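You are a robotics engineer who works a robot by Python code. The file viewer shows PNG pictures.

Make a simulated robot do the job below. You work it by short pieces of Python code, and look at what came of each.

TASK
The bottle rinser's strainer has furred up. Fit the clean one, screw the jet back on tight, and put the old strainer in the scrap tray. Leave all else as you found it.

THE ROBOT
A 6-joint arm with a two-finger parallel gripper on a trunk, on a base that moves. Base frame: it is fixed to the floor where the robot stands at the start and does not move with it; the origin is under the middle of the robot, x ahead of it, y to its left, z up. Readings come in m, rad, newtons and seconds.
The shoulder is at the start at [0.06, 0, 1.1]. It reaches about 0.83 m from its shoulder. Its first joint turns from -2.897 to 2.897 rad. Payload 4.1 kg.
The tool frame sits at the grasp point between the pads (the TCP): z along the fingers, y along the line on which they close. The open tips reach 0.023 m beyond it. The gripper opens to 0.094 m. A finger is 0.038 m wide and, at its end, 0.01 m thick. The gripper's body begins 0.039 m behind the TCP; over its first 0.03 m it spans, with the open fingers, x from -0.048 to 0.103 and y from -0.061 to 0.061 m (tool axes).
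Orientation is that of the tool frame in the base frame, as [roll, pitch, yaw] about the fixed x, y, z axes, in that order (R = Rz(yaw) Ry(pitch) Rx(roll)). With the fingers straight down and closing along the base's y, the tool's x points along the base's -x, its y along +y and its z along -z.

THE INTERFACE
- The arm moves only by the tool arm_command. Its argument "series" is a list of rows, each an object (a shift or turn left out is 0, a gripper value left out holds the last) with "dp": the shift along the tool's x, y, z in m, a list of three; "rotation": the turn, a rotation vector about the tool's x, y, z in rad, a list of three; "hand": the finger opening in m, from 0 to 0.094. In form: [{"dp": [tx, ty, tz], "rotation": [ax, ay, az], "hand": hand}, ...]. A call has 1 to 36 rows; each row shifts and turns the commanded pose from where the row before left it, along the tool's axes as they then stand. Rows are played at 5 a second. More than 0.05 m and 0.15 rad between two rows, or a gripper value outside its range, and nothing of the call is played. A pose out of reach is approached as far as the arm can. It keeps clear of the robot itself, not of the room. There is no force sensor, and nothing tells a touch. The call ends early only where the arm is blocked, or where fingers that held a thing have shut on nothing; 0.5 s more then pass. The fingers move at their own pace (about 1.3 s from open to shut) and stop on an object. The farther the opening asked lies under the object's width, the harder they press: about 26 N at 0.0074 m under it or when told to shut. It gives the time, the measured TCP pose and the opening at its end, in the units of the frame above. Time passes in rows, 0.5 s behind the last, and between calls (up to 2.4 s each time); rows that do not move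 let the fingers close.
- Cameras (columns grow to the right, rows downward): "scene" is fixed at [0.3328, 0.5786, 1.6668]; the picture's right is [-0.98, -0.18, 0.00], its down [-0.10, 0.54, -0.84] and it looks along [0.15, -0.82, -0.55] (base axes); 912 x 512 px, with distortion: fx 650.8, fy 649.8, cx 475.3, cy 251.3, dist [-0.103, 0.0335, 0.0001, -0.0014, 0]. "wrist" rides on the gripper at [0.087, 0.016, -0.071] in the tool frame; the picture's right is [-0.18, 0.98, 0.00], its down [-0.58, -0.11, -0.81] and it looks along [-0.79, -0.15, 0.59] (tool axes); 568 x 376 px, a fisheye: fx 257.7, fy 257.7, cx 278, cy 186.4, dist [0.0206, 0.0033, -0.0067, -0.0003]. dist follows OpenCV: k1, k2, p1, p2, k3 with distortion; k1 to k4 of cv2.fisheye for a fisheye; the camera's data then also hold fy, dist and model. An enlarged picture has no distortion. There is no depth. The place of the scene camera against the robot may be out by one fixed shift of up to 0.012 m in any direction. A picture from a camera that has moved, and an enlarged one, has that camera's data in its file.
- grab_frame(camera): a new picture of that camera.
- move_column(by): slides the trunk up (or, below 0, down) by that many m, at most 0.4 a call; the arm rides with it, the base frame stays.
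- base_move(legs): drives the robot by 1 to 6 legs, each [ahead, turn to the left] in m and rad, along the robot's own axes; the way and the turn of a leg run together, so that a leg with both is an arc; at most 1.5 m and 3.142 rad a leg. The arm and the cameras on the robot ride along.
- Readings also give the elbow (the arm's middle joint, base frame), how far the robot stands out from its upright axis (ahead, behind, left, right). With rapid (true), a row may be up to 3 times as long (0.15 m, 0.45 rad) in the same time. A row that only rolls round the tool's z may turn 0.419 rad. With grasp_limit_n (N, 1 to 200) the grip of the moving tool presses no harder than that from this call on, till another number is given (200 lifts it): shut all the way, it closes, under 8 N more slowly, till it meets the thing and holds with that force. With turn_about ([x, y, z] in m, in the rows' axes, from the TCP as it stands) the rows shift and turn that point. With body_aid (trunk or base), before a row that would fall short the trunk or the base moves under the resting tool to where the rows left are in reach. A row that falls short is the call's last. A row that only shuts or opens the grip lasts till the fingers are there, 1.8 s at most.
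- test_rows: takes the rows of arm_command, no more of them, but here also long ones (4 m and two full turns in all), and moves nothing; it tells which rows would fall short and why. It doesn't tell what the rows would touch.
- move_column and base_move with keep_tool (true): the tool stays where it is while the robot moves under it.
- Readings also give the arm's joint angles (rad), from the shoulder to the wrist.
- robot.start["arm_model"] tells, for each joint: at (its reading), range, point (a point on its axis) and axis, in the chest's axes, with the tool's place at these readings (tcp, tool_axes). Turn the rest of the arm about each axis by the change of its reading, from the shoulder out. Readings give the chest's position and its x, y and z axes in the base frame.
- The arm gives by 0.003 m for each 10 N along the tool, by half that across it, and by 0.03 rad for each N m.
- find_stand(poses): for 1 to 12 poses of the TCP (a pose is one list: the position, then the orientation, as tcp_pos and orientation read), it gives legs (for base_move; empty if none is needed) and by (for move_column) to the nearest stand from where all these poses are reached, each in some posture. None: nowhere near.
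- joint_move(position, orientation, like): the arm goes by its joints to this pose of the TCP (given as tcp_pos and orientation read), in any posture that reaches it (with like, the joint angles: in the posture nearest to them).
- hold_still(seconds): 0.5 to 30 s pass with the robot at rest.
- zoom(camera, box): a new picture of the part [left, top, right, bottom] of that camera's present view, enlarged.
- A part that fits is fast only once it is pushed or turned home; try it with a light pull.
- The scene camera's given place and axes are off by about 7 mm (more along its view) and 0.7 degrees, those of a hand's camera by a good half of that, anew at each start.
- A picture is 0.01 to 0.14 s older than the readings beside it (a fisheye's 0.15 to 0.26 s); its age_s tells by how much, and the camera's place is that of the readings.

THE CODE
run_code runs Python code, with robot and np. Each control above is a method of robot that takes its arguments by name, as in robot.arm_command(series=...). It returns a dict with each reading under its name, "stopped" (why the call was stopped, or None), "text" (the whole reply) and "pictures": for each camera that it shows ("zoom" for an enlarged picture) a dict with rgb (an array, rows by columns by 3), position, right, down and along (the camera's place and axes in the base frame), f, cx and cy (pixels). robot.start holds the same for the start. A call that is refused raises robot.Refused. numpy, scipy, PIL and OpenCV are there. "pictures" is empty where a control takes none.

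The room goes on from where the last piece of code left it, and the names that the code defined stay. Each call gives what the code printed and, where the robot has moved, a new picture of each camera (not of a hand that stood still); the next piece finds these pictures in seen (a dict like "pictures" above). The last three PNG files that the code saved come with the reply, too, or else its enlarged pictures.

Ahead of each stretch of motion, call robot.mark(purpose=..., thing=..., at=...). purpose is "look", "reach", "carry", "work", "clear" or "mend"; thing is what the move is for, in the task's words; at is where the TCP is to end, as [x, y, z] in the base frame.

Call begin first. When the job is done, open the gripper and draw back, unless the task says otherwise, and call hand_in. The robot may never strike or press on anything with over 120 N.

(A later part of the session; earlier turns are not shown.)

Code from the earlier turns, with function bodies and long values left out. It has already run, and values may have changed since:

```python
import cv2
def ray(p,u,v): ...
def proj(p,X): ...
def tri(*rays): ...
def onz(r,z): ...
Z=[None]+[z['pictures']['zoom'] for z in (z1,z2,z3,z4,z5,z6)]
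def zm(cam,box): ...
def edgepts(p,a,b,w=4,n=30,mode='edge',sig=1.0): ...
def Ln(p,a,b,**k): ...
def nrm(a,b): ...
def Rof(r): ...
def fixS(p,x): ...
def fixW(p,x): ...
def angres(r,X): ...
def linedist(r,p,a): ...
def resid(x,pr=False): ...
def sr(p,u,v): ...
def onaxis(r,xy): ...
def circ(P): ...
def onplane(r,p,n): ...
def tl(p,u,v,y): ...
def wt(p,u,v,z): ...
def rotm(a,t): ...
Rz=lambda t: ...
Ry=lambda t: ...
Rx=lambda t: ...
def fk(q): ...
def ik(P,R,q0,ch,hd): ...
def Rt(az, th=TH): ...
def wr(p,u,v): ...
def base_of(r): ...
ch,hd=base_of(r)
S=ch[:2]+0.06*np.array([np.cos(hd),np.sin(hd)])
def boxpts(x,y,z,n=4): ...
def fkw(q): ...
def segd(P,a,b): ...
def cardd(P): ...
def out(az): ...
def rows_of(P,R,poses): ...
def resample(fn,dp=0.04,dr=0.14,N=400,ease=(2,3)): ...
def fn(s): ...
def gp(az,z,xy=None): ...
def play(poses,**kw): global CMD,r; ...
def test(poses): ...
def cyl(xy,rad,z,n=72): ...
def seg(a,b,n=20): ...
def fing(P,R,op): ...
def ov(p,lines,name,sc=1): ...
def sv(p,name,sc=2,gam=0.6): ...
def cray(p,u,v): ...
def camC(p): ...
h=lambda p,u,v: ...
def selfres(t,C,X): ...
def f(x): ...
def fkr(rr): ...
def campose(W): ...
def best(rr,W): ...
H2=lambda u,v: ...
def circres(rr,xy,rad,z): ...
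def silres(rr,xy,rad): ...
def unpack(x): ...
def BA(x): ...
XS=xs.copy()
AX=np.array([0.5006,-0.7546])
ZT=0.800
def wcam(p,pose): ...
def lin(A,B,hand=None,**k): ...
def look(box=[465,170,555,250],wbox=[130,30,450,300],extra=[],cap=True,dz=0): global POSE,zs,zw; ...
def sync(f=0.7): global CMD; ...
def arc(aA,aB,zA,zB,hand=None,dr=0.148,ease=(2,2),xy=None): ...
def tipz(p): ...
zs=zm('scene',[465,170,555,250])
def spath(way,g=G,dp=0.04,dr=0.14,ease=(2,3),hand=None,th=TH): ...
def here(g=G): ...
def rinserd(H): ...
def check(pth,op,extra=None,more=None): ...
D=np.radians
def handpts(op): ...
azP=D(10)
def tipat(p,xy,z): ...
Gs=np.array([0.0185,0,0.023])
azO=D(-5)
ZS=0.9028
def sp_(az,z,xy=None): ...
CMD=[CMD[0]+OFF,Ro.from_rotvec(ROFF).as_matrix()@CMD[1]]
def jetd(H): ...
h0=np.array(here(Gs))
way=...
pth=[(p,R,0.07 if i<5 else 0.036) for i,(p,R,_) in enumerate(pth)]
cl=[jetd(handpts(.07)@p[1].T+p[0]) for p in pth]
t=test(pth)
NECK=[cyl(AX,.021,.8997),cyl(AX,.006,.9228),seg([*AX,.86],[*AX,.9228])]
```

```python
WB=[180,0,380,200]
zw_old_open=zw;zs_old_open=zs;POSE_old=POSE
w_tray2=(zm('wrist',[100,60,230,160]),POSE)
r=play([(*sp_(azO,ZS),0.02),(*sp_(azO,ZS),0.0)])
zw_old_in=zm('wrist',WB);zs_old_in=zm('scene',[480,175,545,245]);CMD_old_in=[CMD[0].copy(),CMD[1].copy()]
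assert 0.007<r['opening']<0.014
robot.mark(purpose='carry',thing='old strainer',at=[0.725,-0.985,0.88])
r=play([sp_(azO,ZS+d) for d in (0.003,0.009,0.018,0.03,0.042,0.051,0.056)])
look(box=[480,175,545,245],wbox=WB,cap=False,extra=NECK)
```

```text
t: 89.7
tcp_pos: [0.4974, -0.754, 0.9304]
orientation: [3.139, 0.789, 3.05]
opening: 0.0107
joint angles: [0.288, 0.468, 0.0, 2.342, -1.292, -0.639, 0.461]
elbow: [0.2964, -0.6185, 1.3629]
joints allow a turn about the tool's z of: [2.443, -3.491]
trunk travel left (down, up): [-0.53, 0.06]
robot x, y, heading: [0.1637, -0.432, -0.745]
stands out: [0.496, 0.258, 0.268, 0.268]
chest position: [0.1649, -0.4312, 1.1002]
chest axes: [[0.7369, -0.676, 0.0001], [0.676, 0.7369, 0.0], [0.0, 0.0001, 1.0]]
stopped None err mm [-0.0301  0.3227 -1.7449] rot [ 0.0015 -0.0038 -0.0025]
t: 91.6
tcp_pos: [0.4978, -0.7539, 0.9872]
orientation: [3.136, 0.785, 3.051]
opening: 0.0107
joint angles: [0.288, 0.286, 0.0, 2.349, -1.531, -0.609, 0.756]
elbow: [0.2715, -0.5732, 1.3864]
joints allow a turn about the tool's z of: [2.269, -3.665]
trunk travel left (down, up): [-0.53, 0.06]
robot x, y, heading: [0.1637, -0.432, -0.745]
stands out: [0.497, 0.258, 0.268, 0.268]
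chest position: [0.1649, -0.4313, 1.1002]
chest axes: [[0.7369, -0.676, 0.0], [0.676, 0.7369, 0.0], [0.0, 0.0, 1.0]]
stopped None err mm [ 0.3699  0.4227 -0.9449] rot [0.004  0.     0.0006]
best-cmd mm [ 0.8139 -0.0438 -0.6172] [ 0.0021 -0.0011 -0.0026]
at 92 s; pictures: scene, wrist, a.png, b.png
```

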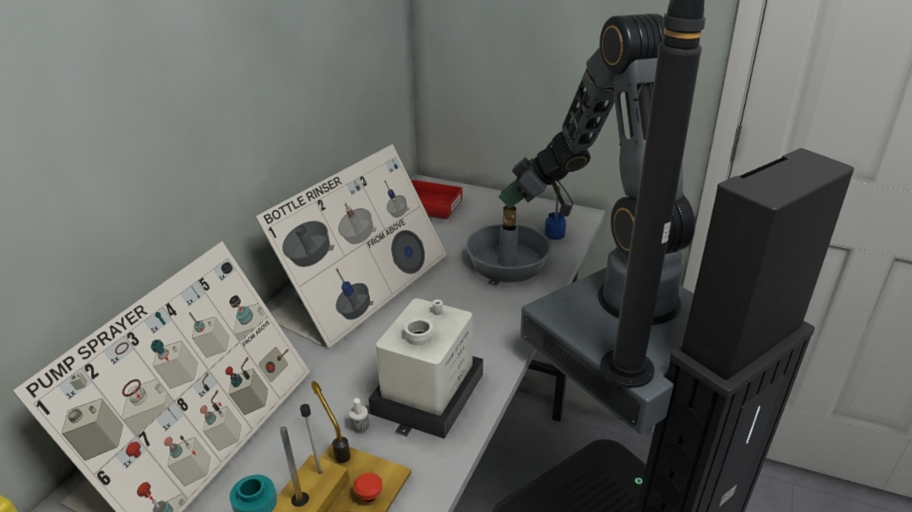

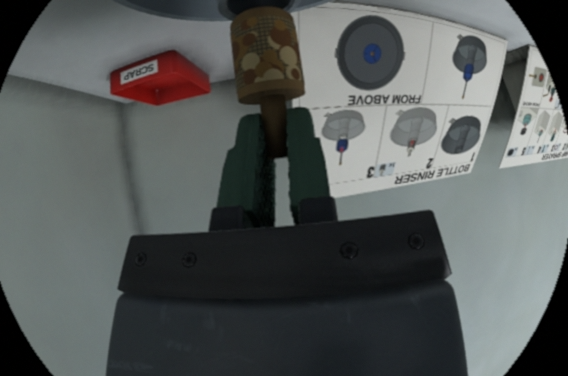

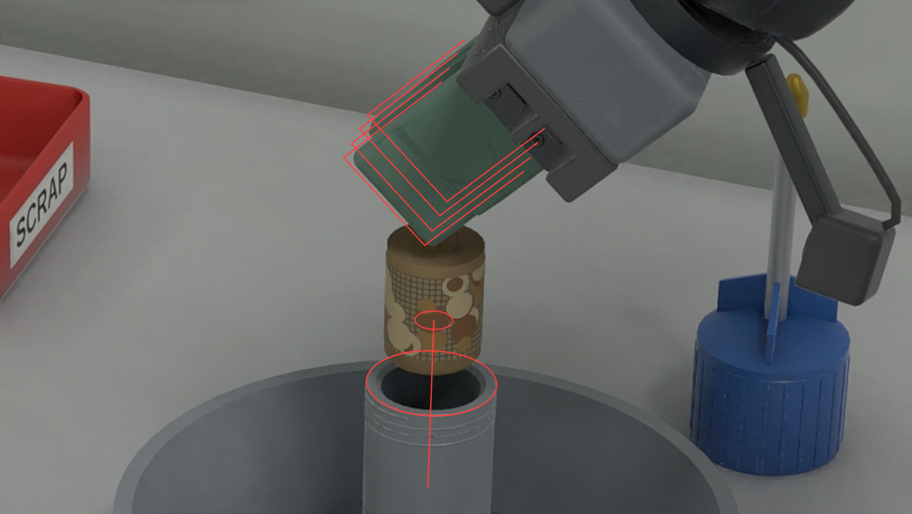

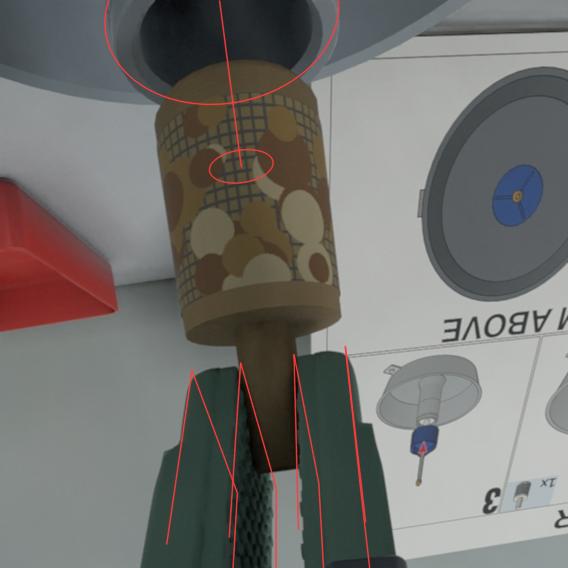

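```python
zs_old_up,zw_old_up,POSE_old_up=zs,zw,POSE;CMD_old_up=[CMD[0].copy(),CMD[1].copy()]
tb=onz(sr(Z[2],208,214),ZT);tt=onaxis(sr(Z[2],205,166),tb[:2]);print(tb,tt)
TR=[onz(sr(Z[2],*p),tt[2]) for p in [(205,166),(268,89),(72,59)]];TR.append(TR[0]+TR[2]-TR[1]);print(TR)
cA=onz(sr(Z[1],676,288),ZT);cB=onz(sr(Z[1],397,507),ZT);e=(cB-cA)/np.linalg.norm(cB-cA)
cC=onplane(sr(Z[1],548,25),cA,e);cD=onplane(sr(Z[1],221,195),cB,e);print(cA,cB,cC,cD)
TP=np.array([0.73,-0.985]);azT=D(-20)
wt_=zm('wrist',[90,20,250,130])
L=[np.vstack([seg(TR[i],TR[(i+1)%4]) for i in range(4)]),cyl(TP,.0155,.803),seg(cA,cC),seg(cA,cB)]
ov(wcam(wt_,POSE),L,'a.png',2);ov(fixS(zm('scene',[395,160,485,235]),XS),L,'b.png')
print(np.linalg.norm(TP-S))
strT=np.r_[cyl([0,0],.0155,-.046,16),cyl([0,0],.0155,-.026,16),cyl([0,0],.0155,-.008,16)]@Rt(0)+Gs
pth=spath([here(Gs),[0.60,-0.875,0.958,D(-10)],[*(TP+[-.008,.006]),0.905,D(-19)],[*TP,0.875,azT],[*TP,0.852,azT]],g=Gs,dp=0.036,ease=(1,3))
check(pth,.012,strT,more=lambda H,q:'jet %.3f'%jetd(H))
```

```text
[ 0.6941 -0.938   0.8   ] [ 0.6954 -0.9376  0.8376]
[array([ 0.6954, -0.9376,  0.8376]), array([ 0.677 , -1.0613,  0.8376]), array([ 0.8291, -1.0816,  0.8376]), array([ 0.8475, -0.958 ,  0.8376])]
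[ 0.6533 -0.7568  0.8   ] [ 0.8101 -0.369   0.8   ] [ 0.7932 -0.8134  1.0614] [ 0.9524 -0.4266  1.0589]
0.7319584673538115
[ 0.508 -0.769  0.988] [ 0.29  0.32  2.29 -1.57 -0.6   0.8 ] e 0.0000 low 0.913 rinser 0.000 card 0.165 wall 0.287 jet 0.122
[ 0.528 -0.796  0.988] [ 0.27  0.39  2.17 -1.61 -0.59  0.89] e 0.0000 low 0.913 rinser 0.019 card 0.150 wall 0.267 jet 0.114
[ 0.55  -0.823  0.988] [ 0.26  0.46  2.04 -1.67 -0.57  0.99] e 0.0000 low 0.913 rinser 0.052 card 0.137 wall 0.248 jet 0.108
[ 0.573 -0.85   0.988] [ 0.24  0.54  1.91 -1.73 -0.56  1.1 ] e 0.0000 low 0.912 rinser 0.061 card 0.130 wall 0.229 jet 0.093
[ 0.597 -0.875  0.987] [ 0.22  0.61  1.78 -1.8  -0.54  1.22] e 0.0000 low 0.912 rinser 0.072 card 0.128 wall 0.211 jet 0.088
[ 0.623 -0.899  0.984] [ 0.21  0.7   1.64 -1.88 -0.53  1.35] e 0.0000 low 0.909 rinser 0.086 card 0.126 wall 0.195 jet 0.096
[ 0.648 -0.921  0.977] [ 0.19  0.79  1.48 -1.96 -0.51  1.48] e 0.0000 low 0.902 rinser 0.099 card 0.130 wall 0.180 jet 0.113
[ 0.674 -0.942  0.967] [ 0.17  0.9   1.32 -2.06 -0.5   1.63] e 0.0000 low 0.892 rinser 0.095 card 0.126 wall 0.164 jet 0.135
[ 0.699 -0.962  0.954] [ 0.15  1.02  1.13 -2.17 -0.5   1.79] e 0.0000 low 0.878 rinser 0.095 card 0.128 wall 0.150 jet 0.156
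[ 0.72  -0.979  0.932] [ 0.13  1.15  0.94 -2.28 -0.5   1.95] e 0.0000 low 0.857 rinser 0.096 card 0.135 wall 0.139 jet 0.171
[ 0.727 -0.984  0.907] [ 0.13  1.24  0.85 -2.3  -0.49  1.98] e 0.0000 low 0.832 rinser 0.091 card 0.137 wall 0.136 jet 0.174
[ 0.727 -0.984  0.89 ] [ 0.13  1.28  0.83 -2.27 -0.48  1.95] e 0.0000 low 0.815 rinser 0.086 card 0.138 wall 0.136 jet 0.169
[ 0.727 -0.984  0.881] [ 0.13  1.3   0.82 -2.26 -0.47  1.94] e 0.0000 low 0.806 rinser 0.085 card 0.138 wall 0.136 jet 0.165
13 every row is in reach
at 92 s; pictures: scene, wrist, a.png, b.png
```

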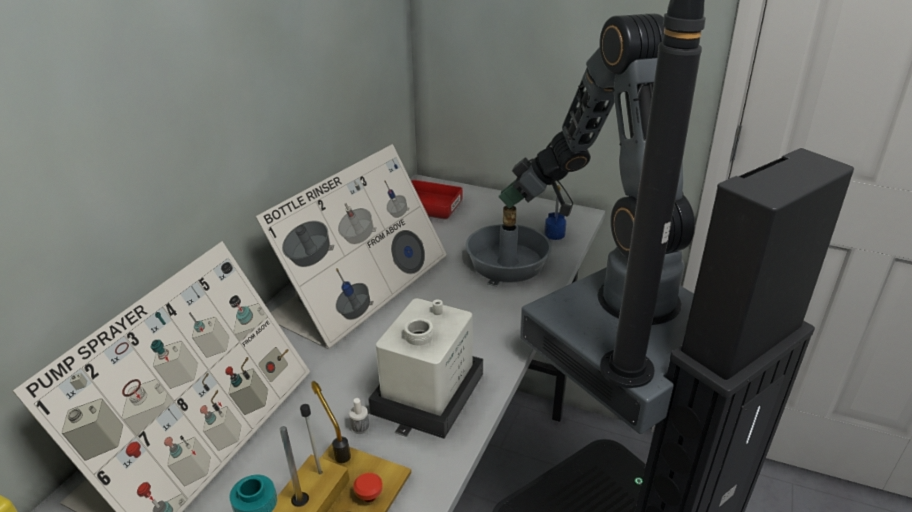

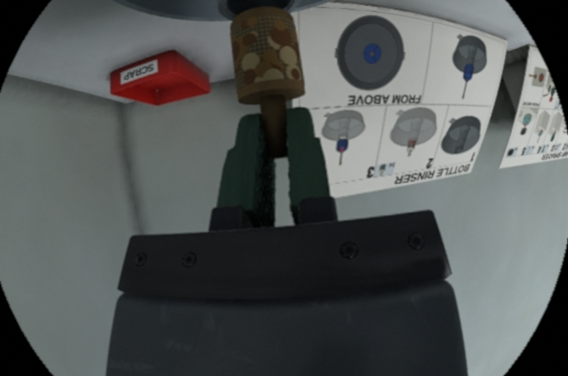

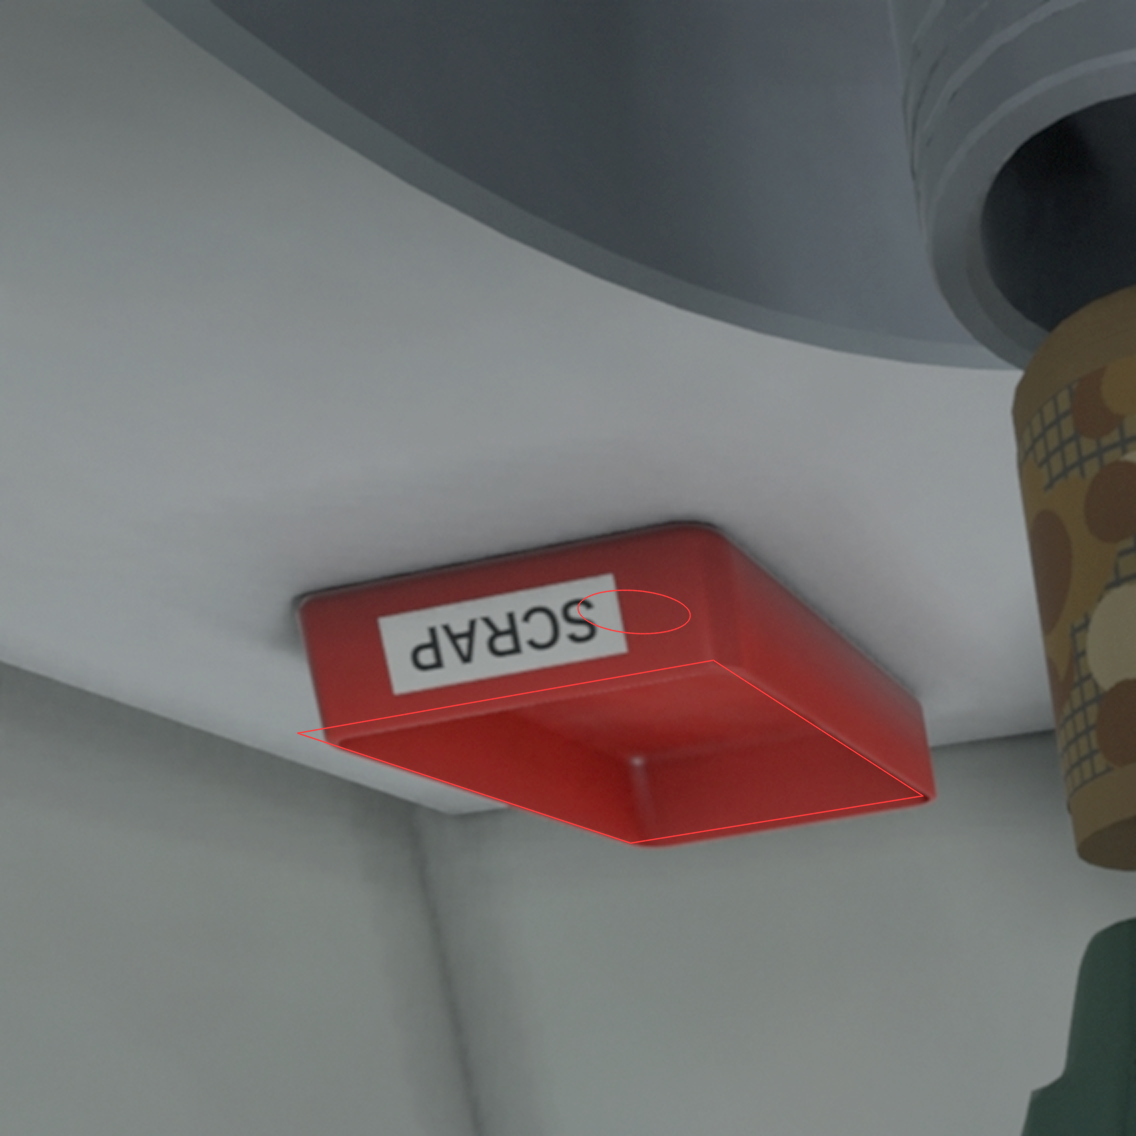

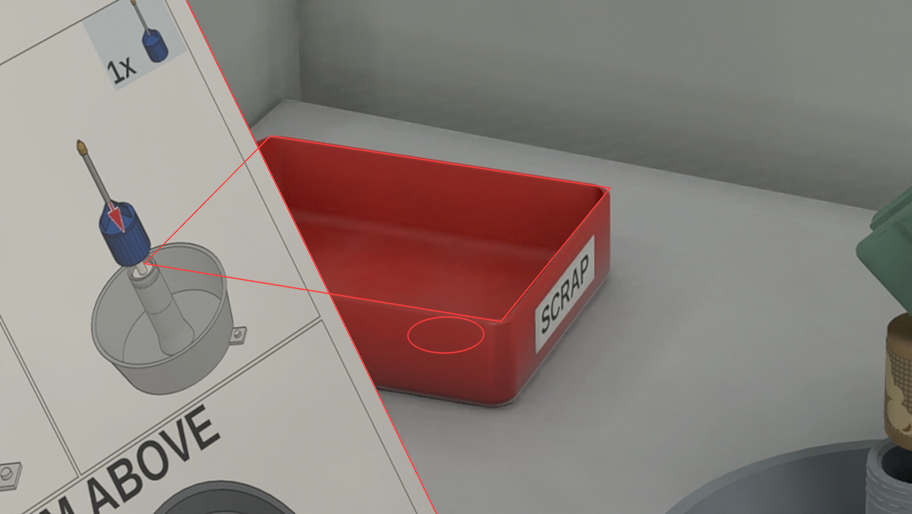

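```python
TP=np.array([0.734,-0.99])
pth=spath([here(Gs),[0.60,-0.875,0.958,D(-10)],[*(TP+[-.008,.006]),0.905,D(-19)],[*TP,0.875,azT],[*TP,0.854,azT]],g=Gs,dp=0.036,ease=(1,3))
t=test(pth);print(t);assert t.startswith('every')
robot.mark(purpose='carry',thing='old strainer',at=sp_(azT,0.849,TP)[0].tolist())
r=play(pth)
look(box=[410,160,480,225],wbox=WB,cap=False,extra=L[:1]+[cyl(TP,.0155,.803)]);zs_a=zs
```

```text
every row is in reach
t: 94.7
tcp_pos: [0.7321, -0.9898, 0.8835]
orientation: [-3.137, 0.785, 2.796]
opening: 0.0107
joint angles: [0.124, 1.33, 0.0, 0.747, -2.316, -0.49, 1.995]
elbow: [0.4122, -0.7063, 1.1389]
joints allow a turn about the tool's z of: [0.873, -4.887]
trunk travel left (down, up): [-0.53, 0.06]
robot x, y, heading: [0.1637, -0.432, -0.745]
stands out: [0.828, 0.258, 0.268, 0.268]
chest position: [0.1649, -0.4312, 1.1002]
chest axes: [[0.7369, -0.676, 0.0], [0.676, 0.7369, 0.0], [0.0, 0.0001, 1.0]]
stopped None err mm [ 1.0901 -0.8883  0.1551] rot [-0.0029  0.0015  0.0002]
best-cmd mm [ 0.6819 -1.1087 -0.4213] [-0.0042  0.0014 -0.0014]
at 95 s; pictures: scene, wrist, a.png, b.png
```

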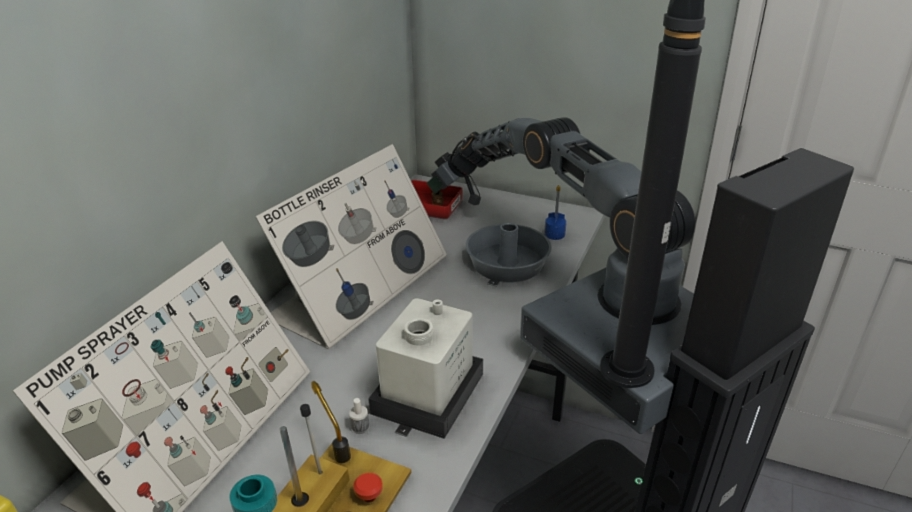

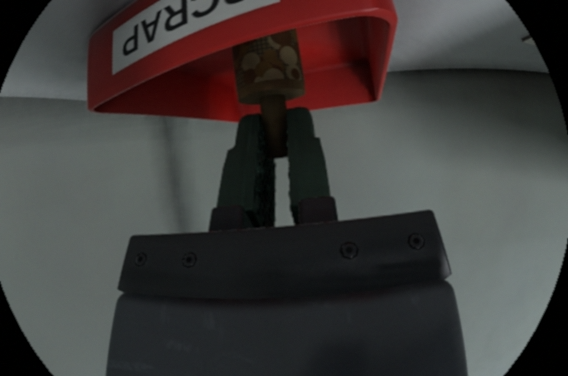

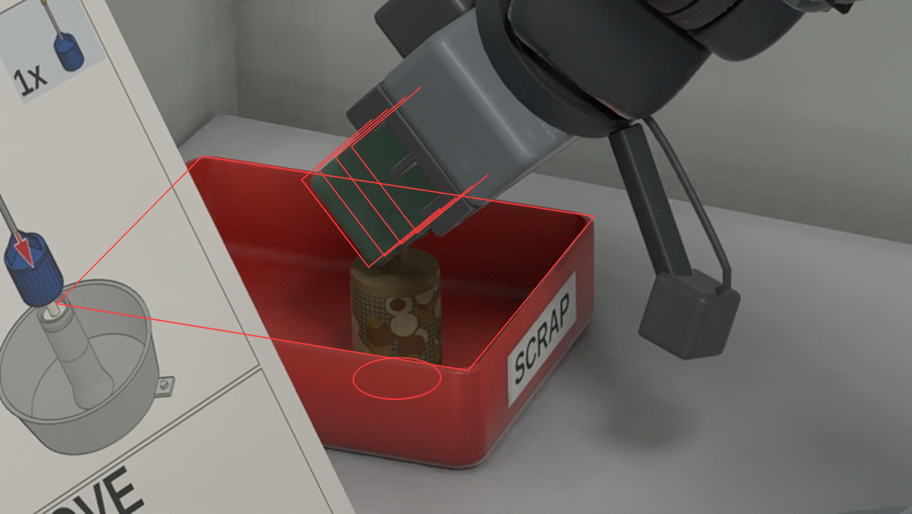

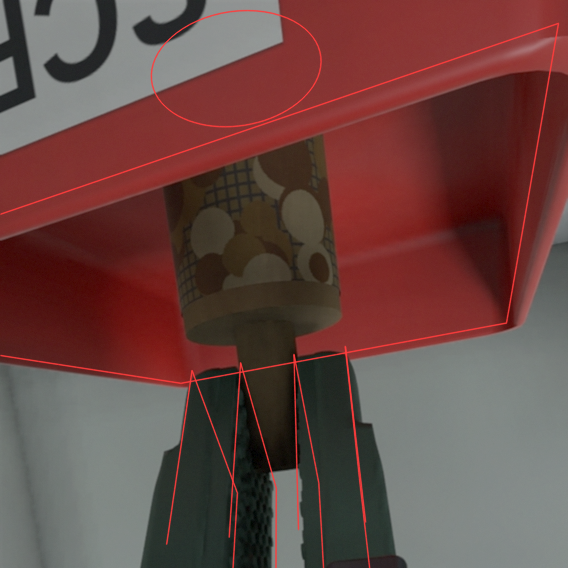

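```python
def shift(a,b,box,m=40):
    x0,y0,x1,y1=box;A=cv2.cvtColor(a['rgb'],cv2.COLOR_RGB2GRAY);Bb=cv2.cvtColor(b['rgb'],cv2.COLOR_RGB2GRAY)
    X0,Y0=max(0,x0-m),max(0,y0-m)
    c=cv2.matchTemplate(Bb[Y0:y1+m,X0:x1+m],A[y0:y1,x0:x1],cv2.TM_CCOEFF_NORMED);j,i=np.unravel_index(c.argmax(),c.shape)
    pk=lambda l,c_,r_:0.5*(l-r_)/(l-2*c_+r_)
    try: return i+X0-x0+pk(*c[j,i-1:i+2]),j+Y0-y0+pk(*c[j-1:j+2,i]),c.max()
    except Exception: return i+X0-x0,j+Y0-y0,c.max()
r=play([sp_(azT,0.8502,TP),sp_(azT,0.848,TP)])
look(box=[410,160,480,225],wbox=WB,cap=False)
s=shift(zs_a,zs,(358,285,436,335));print(s,'mm',s[1]/zs['f']*1.81/np.cos(D(27))*1000, shift(zw_old_up,zw,(200,230,320,340)))
```

```text
t: 95.4
tcp_pos: [0.732, -0.9902, 0.8784]
orientation: [-3.139, 0.792, 2.792]
opening: 0.0107
joint angles: [0.126, 1.339, 0.0, 0.744, -2.299, -0.489, 1.979]
elbow: [0.4095, -0.7109, 1.1339]
joints allow a turn about the tool's z of: [1.047, -4.887]
trunk travel left (down, up): [-0.53, 0.06]
robot x, y, heading: [0.1637, -0.432, -0.745]
stands out: [0.828, 0.258, 0.268, 0.268]
chest position: [0.1646, -0.4308, 1.1003]
chest axes: [[0.737, -0.6759, 0.0005], [0.6759, 0.737, -0.0002], [-0.0003, 0.0005, 1.0]]
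stopped None err mm [ 0.9901 -1.2883  1.0551] rot [-0.004  -0.0056 -0.0024]
best-cmd mm [ 0.4073 -0.975   1.9364] [-0.0035 -0.0036 -0.0018]
(np.float64(1.0153353102505207), np.float64(7.5692634880542755), np.float32(0.9652307)) mm 3.0021831134393033 (np.float64(-0.06554851680994034), np.float64(-0.49631646275520325), np.float32(0.75636804))
at 95 s; pictures: scene, wrist, a.png, b.png
```

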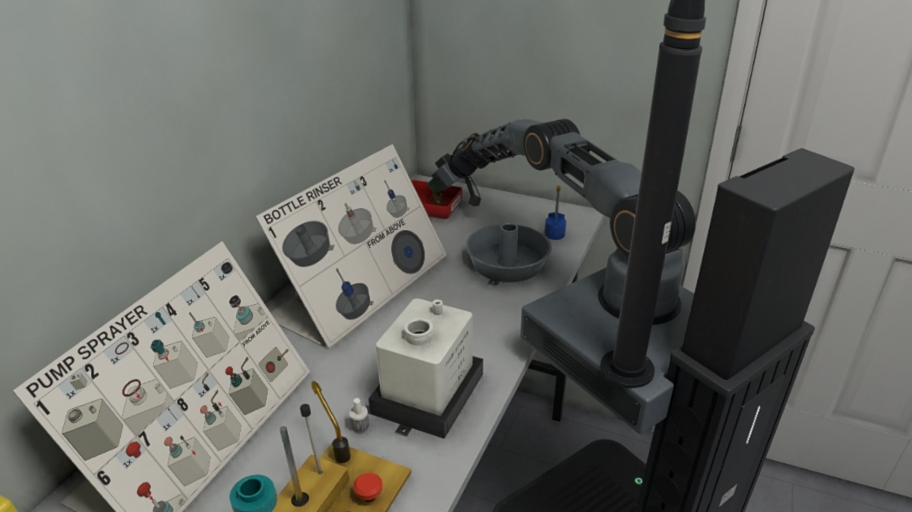

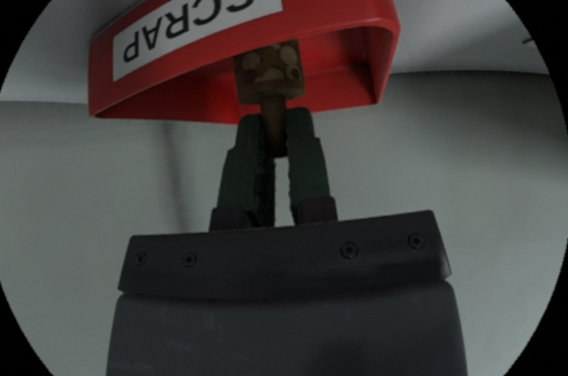

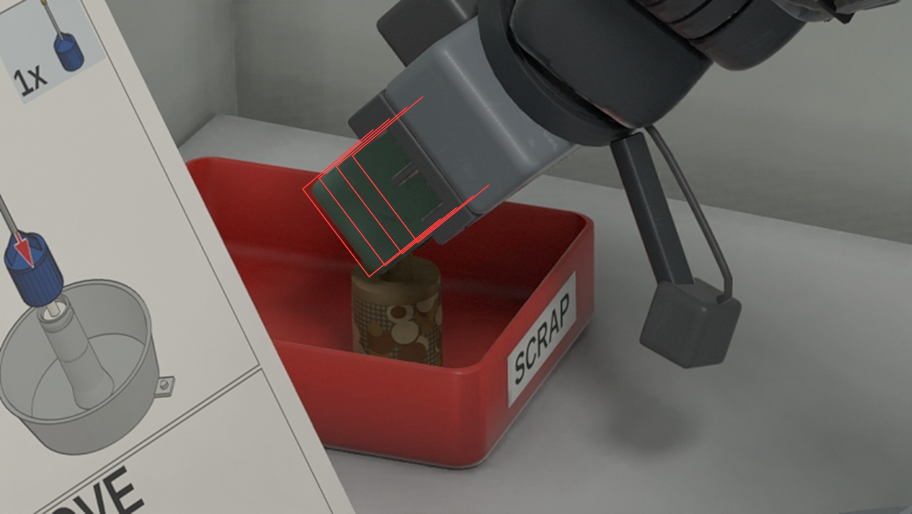

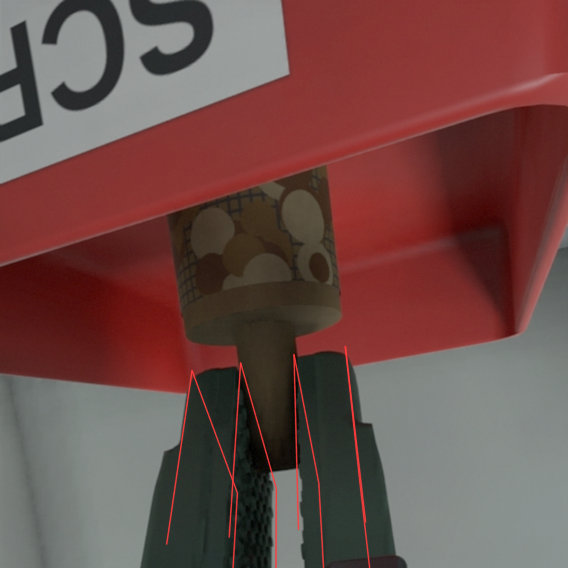

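```python
robot.mark(purpose='clear',thing='old strainer',at=sp_(azT,0.9,TP)[0].tolist())
r=play([(*sp_(azT,0.8505,TP),0.034)])
ST,rs=circ([onz(sr(Z[6],*p),ZT) for p in [(400,368),(420,394),(455,403),(490,393),(518,357)]]);print(ST,rs)
print(onz(sr(Z[6],436,173),ZT+.066),onz(sr(Z[6],446,253),ZT+.038))
Zr=zm('scene',[215,370,425,512]);Zt=Z[7]
print('tank',[onz(sr(Zt,*p),0.952) for p in [(482,243),(279,184),(408,27),(597,74)]],'neck',onz(sr(Zt,421,157),0.952),onaxis(sr(Zt,420,120),onz(sr(Zt,421,157),0.952)[:2]),'outlet',onz(sr(Zt,482,72),0.952))
print('holder',[onz(sr(Zt,*p),ZT) for p in [(260,408),(504,489),(630,277)]],[onz(sr(Zt,*p),ZT+.038) for p in [(297,350),(491,413)]])
sv(Zr,'a.png',2,0.8)
```

```text
t: 96.4
tcp_pos: [0.7298, -0.9898, 0.8786]
orientation: [3.139, 0.788, 2.787]
opening: 0.0339
joint angles: [0.126, 1.342, 0.0, 0.737, -2.306, -0.492, 1.988]
elbow: [0.4095, -0.7095, 1.1375]
joints allow a turn about the tool's z of: [1.047, -4.887]
trunk travel left (down, up): [-0.53, 0.06]
robot x, y, heading: [0.1637, -0.432, -0.745]
stands out: [0.832, 0.258, 0.268, 0.268]
chest position: [0.165, -0.4313, 1.1002]
chest axes: [[0.7367, -0.6762, 0.0], [0.6762, 0.7367, -0.0001], [0.0001, 0.0, 1.0]]
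stopped None err mm [-1.2099 -0.8883 -1.2449] rot [ 0.0008 -0.0031 -0.0037]
[ 0.6771 -0.1766] 0.015334111832543216
[ 0.6774 -0.1774  0.866 ] [ 0.6773 -0.1769  0.838 ]
tank [array([ 0.539 , -0.2011,  0.952 ]), array([ 0.6515, -0.2246,  0.952 ]), array([ 0.6225, -0.3686,  0.952 ]), array([ 0.5092, -0.3464,  0.952 ])] neck [ 0.5857 -0.2593  0.952 ] [ 0.5852 -0.2594  0.9765] outlet [ 0.5716 -0.336   0.952 ]
holder [array([ 0.6706, -0.2123,  0.8   ]), array([ 0.5268, -0.1821,  0.8   ]), array([ 0.4903, -0.3528,  0.8   ])] [array([ 0.6498, -0.2221,  0.838 ]), array([ 0.5365, -0.1976,  0.838 ])]
at 96 s; pictures: scene, wrist, a.png
```

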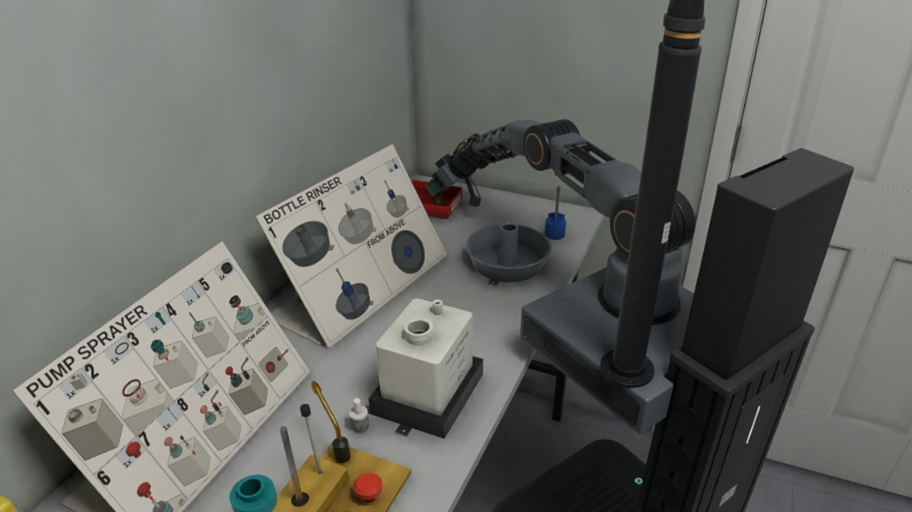

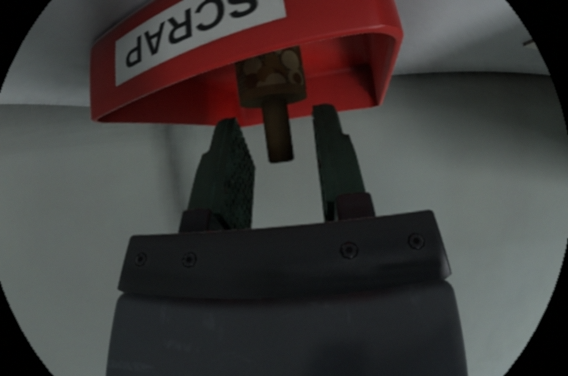

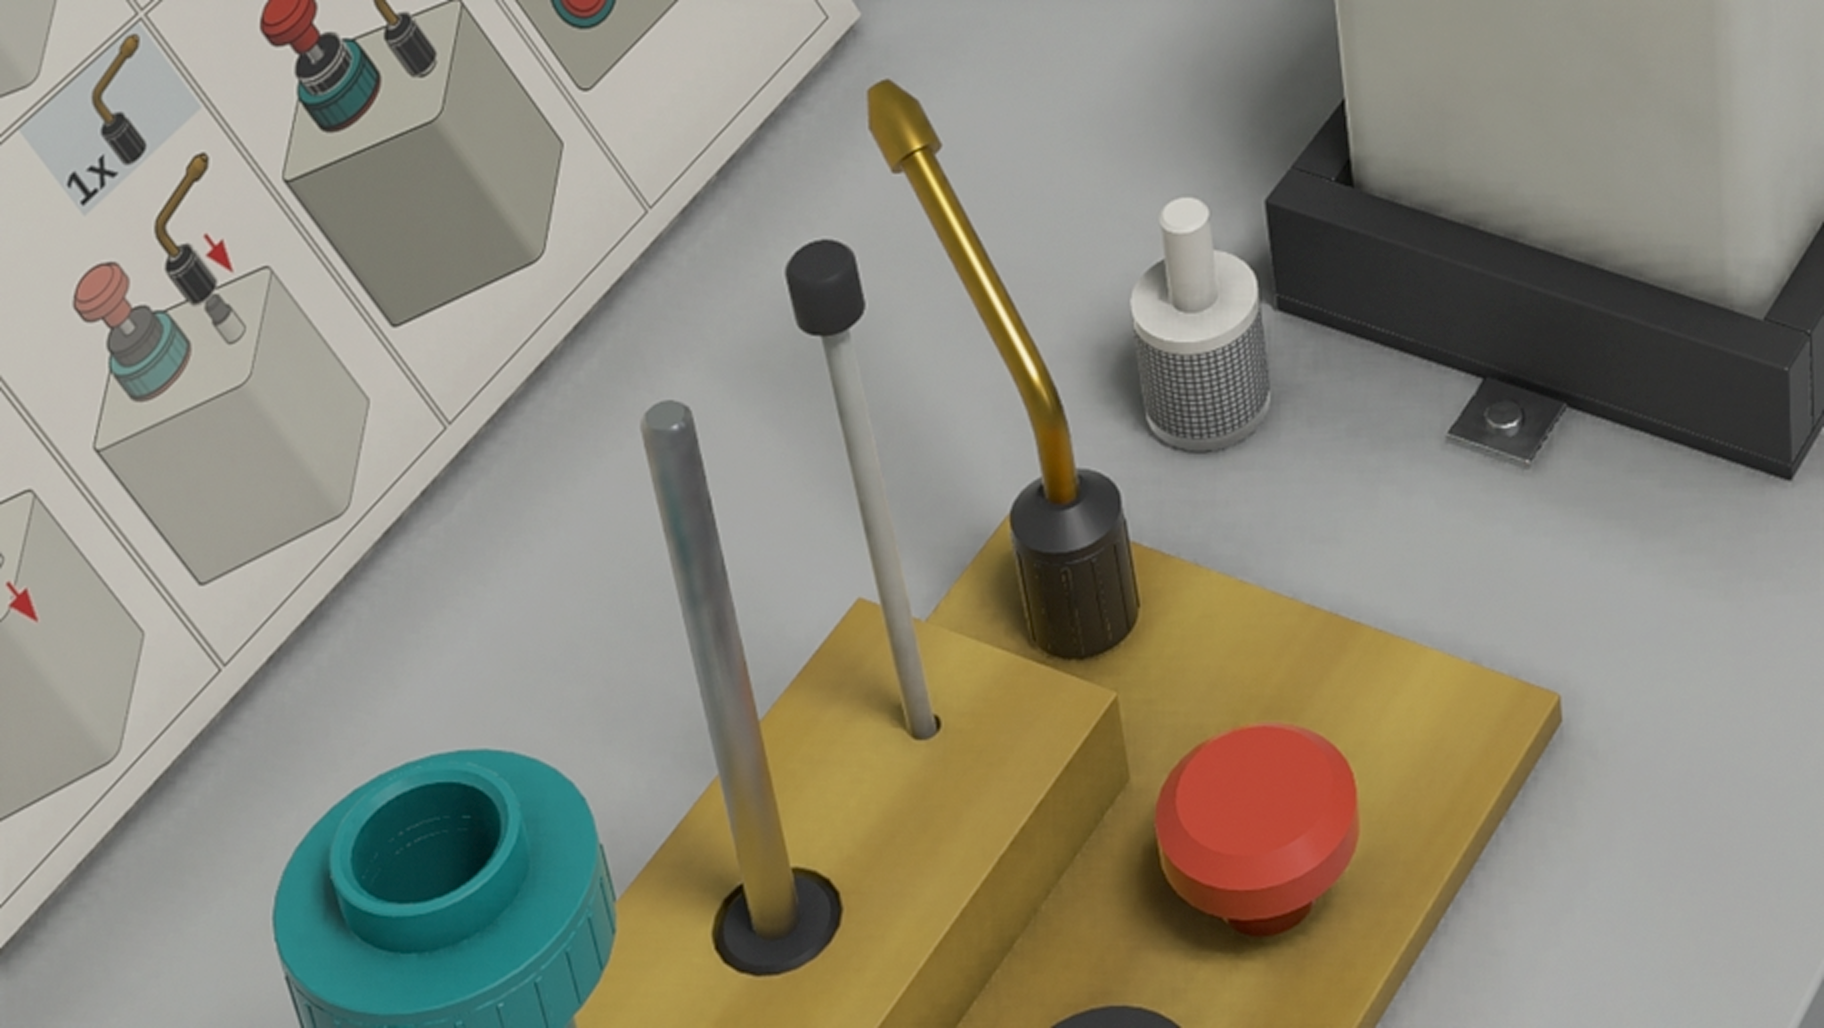

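```python
rr_=lambda u,v:sr(Zr,*H2(u,v))
pc=onz(rr_(1562,718),ZT);pt_=onaxis(rr_(1559,693),pc[:2]);zp=pt_[2];print('plate',pc,pt_)
bc=onz(rr_(1129,777),zp);bt=onaxis(rr_(1117,695),bc[:2]);print('block',bc,bt)
la=onz(rr_(1083,607),zp);lb=onaxis(rr_(1050,415),la[:2]);print('lance',la,lb,onaxis(rr_(1066,510),la[:2]))
dt=onz(rr_(922,727),bt[2]);dtt=onaxis(rr_(820,268),dt[:2]);print('dip',dt,dtt)
rod=onz(rr_(774,920),bt[2]);rodt=onaxis(rr_(667,414),rod[:2]);print('rod',rod,rodt)
kn=onz(rr_(1268,897),zp);knt=onaxis(rr_(1260,793),kn[:2]);print('knob',kn,knt)
for z in (0.92,0.935,0.95,0.965):
    T=onz(rr_(882,90),z);v=T-lb;print(T,np.linalg.norm(v),np.degrees(np.arccos(v[2]/np.linalg.norm(v))))
lt=onz(rr_(882,90),0.935)
ST=np.array([0.6772,-0.1768])
eu=np.array([np.cos(D(-12)),np.sin(D(-12)),0]);ev=np.array([-eu[1],eu[0],0])
def boxd(H,c,hu,hv,z1):
    d=H-c;return np.linalg.norm(np.stack([np.maximum(np.abs(d@eu)-hu,0),np.maximum(np.abs(d@ev)-hv,0),np.maximum(H[:,2]-z1,0)],1),axis=1).min()
TC=np.array([0.5805,-0.2826,0])
print((np.array([0.539,-0.2011,0])-TC)@eu,(np.array([0.539,-0.2011,0])-TC)@ev,(np.array([0.6515,-0.2246,0])-TC)@eu,(np.r_[ST,0]-TC)@eu,(np.r_[ST,0]-TC)@ev)
def obst(H):
    return dict(tank=boxd(H,TC,.060,.075,.953),neck=segd(H,[.5857,-.2593,.9],[.5857,-.2593,.965]).min()-.027,outl=segd(H,[.5716,-.336,.9],[.5716,-.336,.975]).min()-.01,holder=boxd(H,TC,.074,.088,.838),
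      lance=min(segd(H,la,lb).min()-.004,segd(H,lb,lt).min()-.006,segd(H,la,la+[0,0,.04]).min()-.013),dip=segd(H,dt,dtt).min()-.007,rod=segd(H,rod,rodt).min()-.006,knob=segd(H,kn,knt).min()-.021)
for az in (-15,-20,-25,-30,-35,-40):
    P,R=sp_(D(az),0.845,ST);print(az,{k:round(float(v),3) for k,v in obst(handpts(.034)@R.T+P).items()})
```

```text
plate [ 0.5633 -0.1004  0.8   ] [ 0.5635 -0.1003  0.8089]
block [ 0.6542 -0.0587  0.8089] [ 0.6541 -0.0588  0.8371]
lance [ 0.682  -0.103   0.8089] [ 0.6826 -0.1027  0.8746] [ 0.6824 -0.1028  0.8426]
dip [ 0.694  -0.0421  0.8371] [ 0.6966 -0.0405  0.9818]
rod [0.7057 0.0115 0.8371] [0.7049 0.0109 0.992 ]
knob [ 0.6124 -0.034   0.8089] [ 0.6113 -0.0345  0.844 ]
[ 0.7383 -0.1521  0.92  ] 0.08719894167739647 58.618419808476176
[ 0.7302 -0.1376  0.935 ] 0.0844373075475619 44.322933240914935
[ 0.722  -0.1231  0.95  ] 0.08750778361446979 30.489290603291234
[ 0.7139 -0.1086  0.965 ] 0.0958515273293229 19.403192299611234
-0.057537928232100306 0.07109069429086817 0.05738960158467011 0.07258981610244007 0.12359307665971397
-15 {'tank': 0.002, 'neck': 0.029, 'outl': 0.124, 'holder': 0.008, 'lance': 0.028, 'dip': 0.082, 'rod': 0.136, 'knob': 0.071}
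-20 {'tank': 0.004, 'neck': 0.035, 'outl': 0.129, 'holder': 0.008, 'lance': 0.024, 'dip': 0.079, 'rod': 0.133, 'knob': 0.061}
-25 {'tank': 0.006, 'neck': 0.039, 'outl': 0.132, 'holder': 0.008, 'lance': 0.021, 'dip': 0.076, 'rod': 0.129, 'knob': 0.049}
-30 {'tank': 0.008, 'neck': 0.043, 'outl': 0.134, 'holder': 0.008, 'lance': 0.018, 'dip': 0.072, 'rod': 0.124, 'knob': 0.037}
-35 {'tank': 0.01, 'neck': 0.046, 'outl': 0.135, 'holder': 0.009, 'lance': 0.015, 'dip': 0.067, 'rod': 0.117, 'knob': 0.025}
-40 {'tank': 0.013, 'neck': 0.048, 'outl': 0.137, 'holder': 0.01, 'lance': 0.011, 'dip': 0.061, 'rod': 0.11, 'knob': 0.013}
at 96 s; pictures: none, as the robot has not moved
```

```python
azC=D(-35)
way=[here(Gs),[*(TP+[-.022,.008]),0.895,azT],[0.62,-0.85,0.945,D(-22)],[0.575,-0.69,0.96,D(-28)],[0.625,-0.5,0.99,D(-36)],[0.665,-0.33,1.005,D(-36)],[*(ST+[0,-.012]),0.99,azC],[*ST,0.95,azC],[*ST,0.90,azC]]
pth=spath(way,g=Gs,dp=0.044,ease=(2,4))
POST=ch+Rz(hd)@[-0.0816,0.1722,0]
def more(H,q):
    o=obst(H);k=min(o,key=o.get);pts=fkw(q)[2];A=np.r_[seg(pts[1],pts[2]),seg(pts[3],pts[4])]
    return '%s %.3f post %.3f'%(k,o[k],np.linalg.norm(A[:,:2]-POST[:2],axis=1).min())
check(pth,.034,more=more)
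```

```text
[ 0.726 -0.988  0.893] [ 0.13  1.28  0.81 -2.29 -0.49  1.97] e 0.0000 low 0.864 rinser 0.090 card 0.142 wall 0.131 holder 0.528 post 0.223
[ 0.713 -0.983  0.919] [ 0.14  1.17  0.95 -2.24 -0.48  1.91] e 0.0000 low 0.889 rinser 0.088 card 0.141 wall 0.134 holder 0.526 post 0.223
[ 0.686 -0.96   0.943] [ 0.15  0.99  1.22 -2.08 -0.43  1.72] e 0.0000 low 0.913 rinser 0.079 card 0.130 wall 0.151 holder 0.509 post 0.223
[ 0.661 -0.927  0.956] [ 0.15  0.84  1.46 -1.88 -0.38  1.51] e 0.0000 low 0.927 rinser 0.079 card 0.119 wall 0.178 holder 0.482 post 0.223
[ 0.638 -0.891  0.966] [ 0.14  0.71  1.68 -1.67 -0.35  1.3 ] e 0.0000 low 0.936 rinser 0.057 card 0.101 wall 0.208 holder 0.453 post 0.223
[ 0.619 -0.853  0.974] [ 0.11  0.6   1.86 -1.44 -0.33  1.08] e 0.0000 low 0.944 rinser 0.028 card 0.090 wall 0.242 tank 0.419 post 0.223
[ 0.602 -0.813  0.979] [ 0.07  0.49  2.03 -1.18 -0.31  0.86] e 0.0000 low 0.949 rinser 0.029 card 0.093 wall 0.278 tank 0.381 post 0.223
[ 0.588 -0.772  0.982] [ 0.02  0.4   2.18 -0.88 -0.3   0.62] e 0.0000 low 0.953 rinser 0.044 card 0.111 wall 0.315 tank 0.341 post 0.223
[ 0.576 -0.73   0.985] [-0.06  0.31  2.32 -0.54 -0.3   0.37] e 0.0000 low 0.956 rinser 0.065 card 0.134 wall 0.355 tank 0.299 post 0.223
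[ 0.572 -0.687  0.989] [-0.18  0.23  2.42 -0.17 -0.3   0.11] e 0.0000 low 0.960 rinser 0.073 card 0.153 wall 0.397 tank 0.254 post 0.223
[ 0.577 -0.644  0.996] [-0.34  0.18  2.47  0.29 -0.3  -0.19] e 0.0000 low 0.966 rinser 0.104 card 0.165 wall 0.440 tank 0.207 post 0.223
[ 0.588 -0.603  1.003] [-0.51  0.15  2.47  0.78 -0.33 -0.51] e 0.0000 low 0.973 rinser 0.128 card 0.172 wall 0.484 tank 0.161 post 0.223
[ 0.602 -0.562  1.01 ] [-0.67  0.15  2.44  1.17 -0.4  -0.75] e 0.0000 low 0.980 rinser 0.153 card 0.177 wall 0.527 tank 0.116 post 0.223
[ 0.616 -0.521  1.016] [-0.81  0.17  2.38  1.44 -0.47 -0.9 ] e 0.0000 low 0.987 rinser 0.185 card 0.182 wall 0.569 tank 0.077 post 0.221
[ 0.627 -0.48   1.021] [-0.94  0.2   2.32  1.62 -0.55 -0.97] e 0.0000 low 0.992 rinser 0.219 card 0.189 wall 0.612 outl 0.045 post 0.216
[ 0.638 -0.438  1.026] [-1.05  0.24  2.24  1.76 -0.62 -1.03] e 0.0000 low 0.997 rinser 0.256 card 0.196 wall 0.655 outl 0.022 post 0.208
[ 0.649 -0.396  1.031] [-1.15  0.29  2.15  1.87 -0.69 -1.07] e 0.0000 low 1.001 rinser 0.295 card 0.203 wall 0.699 outl 0.024 post 0.199
[ 0.659 -0.353  1.034] [-1.24  0.35  2.04  1.96 -0.76 -1.1 ] e 0.0000 low 1.004 rinser 0.334 card 0.211 wall 0.742 neck 0.019 post 0.190
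[ 0.665 -0.31   1.034] [-1.32  0.42  1.94  2.03 -0.83 -1.12] e 0.0000 low 1.004 rinser 0.372 card 0.221 wall 0.786 neck 0.022 post 0.179
[ 0.669 -0.267  1.032] [-1.4   0.49  1.82  2.09 -0.89 -1.14] e 0.0000 low 1.003 rinser 0.410 card 0.238 wall 0.829 neck 0.047 post 0.169
[ 0.672 -0.224  1.028] [-1.47  0.57  1.69  2.14 -0.95 -1.15] e 0.0000 low 0.998 rinser 0.449 card 0.256 wall 0.872 tank 0.046 post 0.159
[ 0.675 -0.184  1.015] [-1.52  0.67  1.57  2.17 -1.   -1.16] e 0.0000 low 0.986 rinser 0.482 card 0.270 wall 0.912 tank 0.034 post 0.150
[ 0.675 -0.175  0.982] [-1.53  0.75  1.54  2.15 -0.98 -1.1 ] e 0.0000 low 0.952 rinser 0.480 card 0.259 wall 0.920 tank 0.019 post 0.148
[ 0.675 -0.175  0.955] [-1.53  0.8   1.54  2.12 -0.95 -1.04] e 0.0000 low 0.926 rinser 0.474 card 0.247 wall 0.920 tank 0.018 post 0.148
[ 0.675 -0.175  0.938] [-1.53  0.84  1.54  2.1  -0.94 -1.01] e 0.0000 low 0.908 rinser 0.470 card 0.239 wall 0.920 tank 0.018 post 0.148
[ 0.675 -0.175  0.929] [-1.53  0.86  1.53  2.09 -0.93 -0.99] e 0.0000 low 0.900 rinser 0.469 card 0.235 wall 0.920 tank 0.018 post 0.148
26 every row is in reach
at 96 s; pictures: scene, wrist
```

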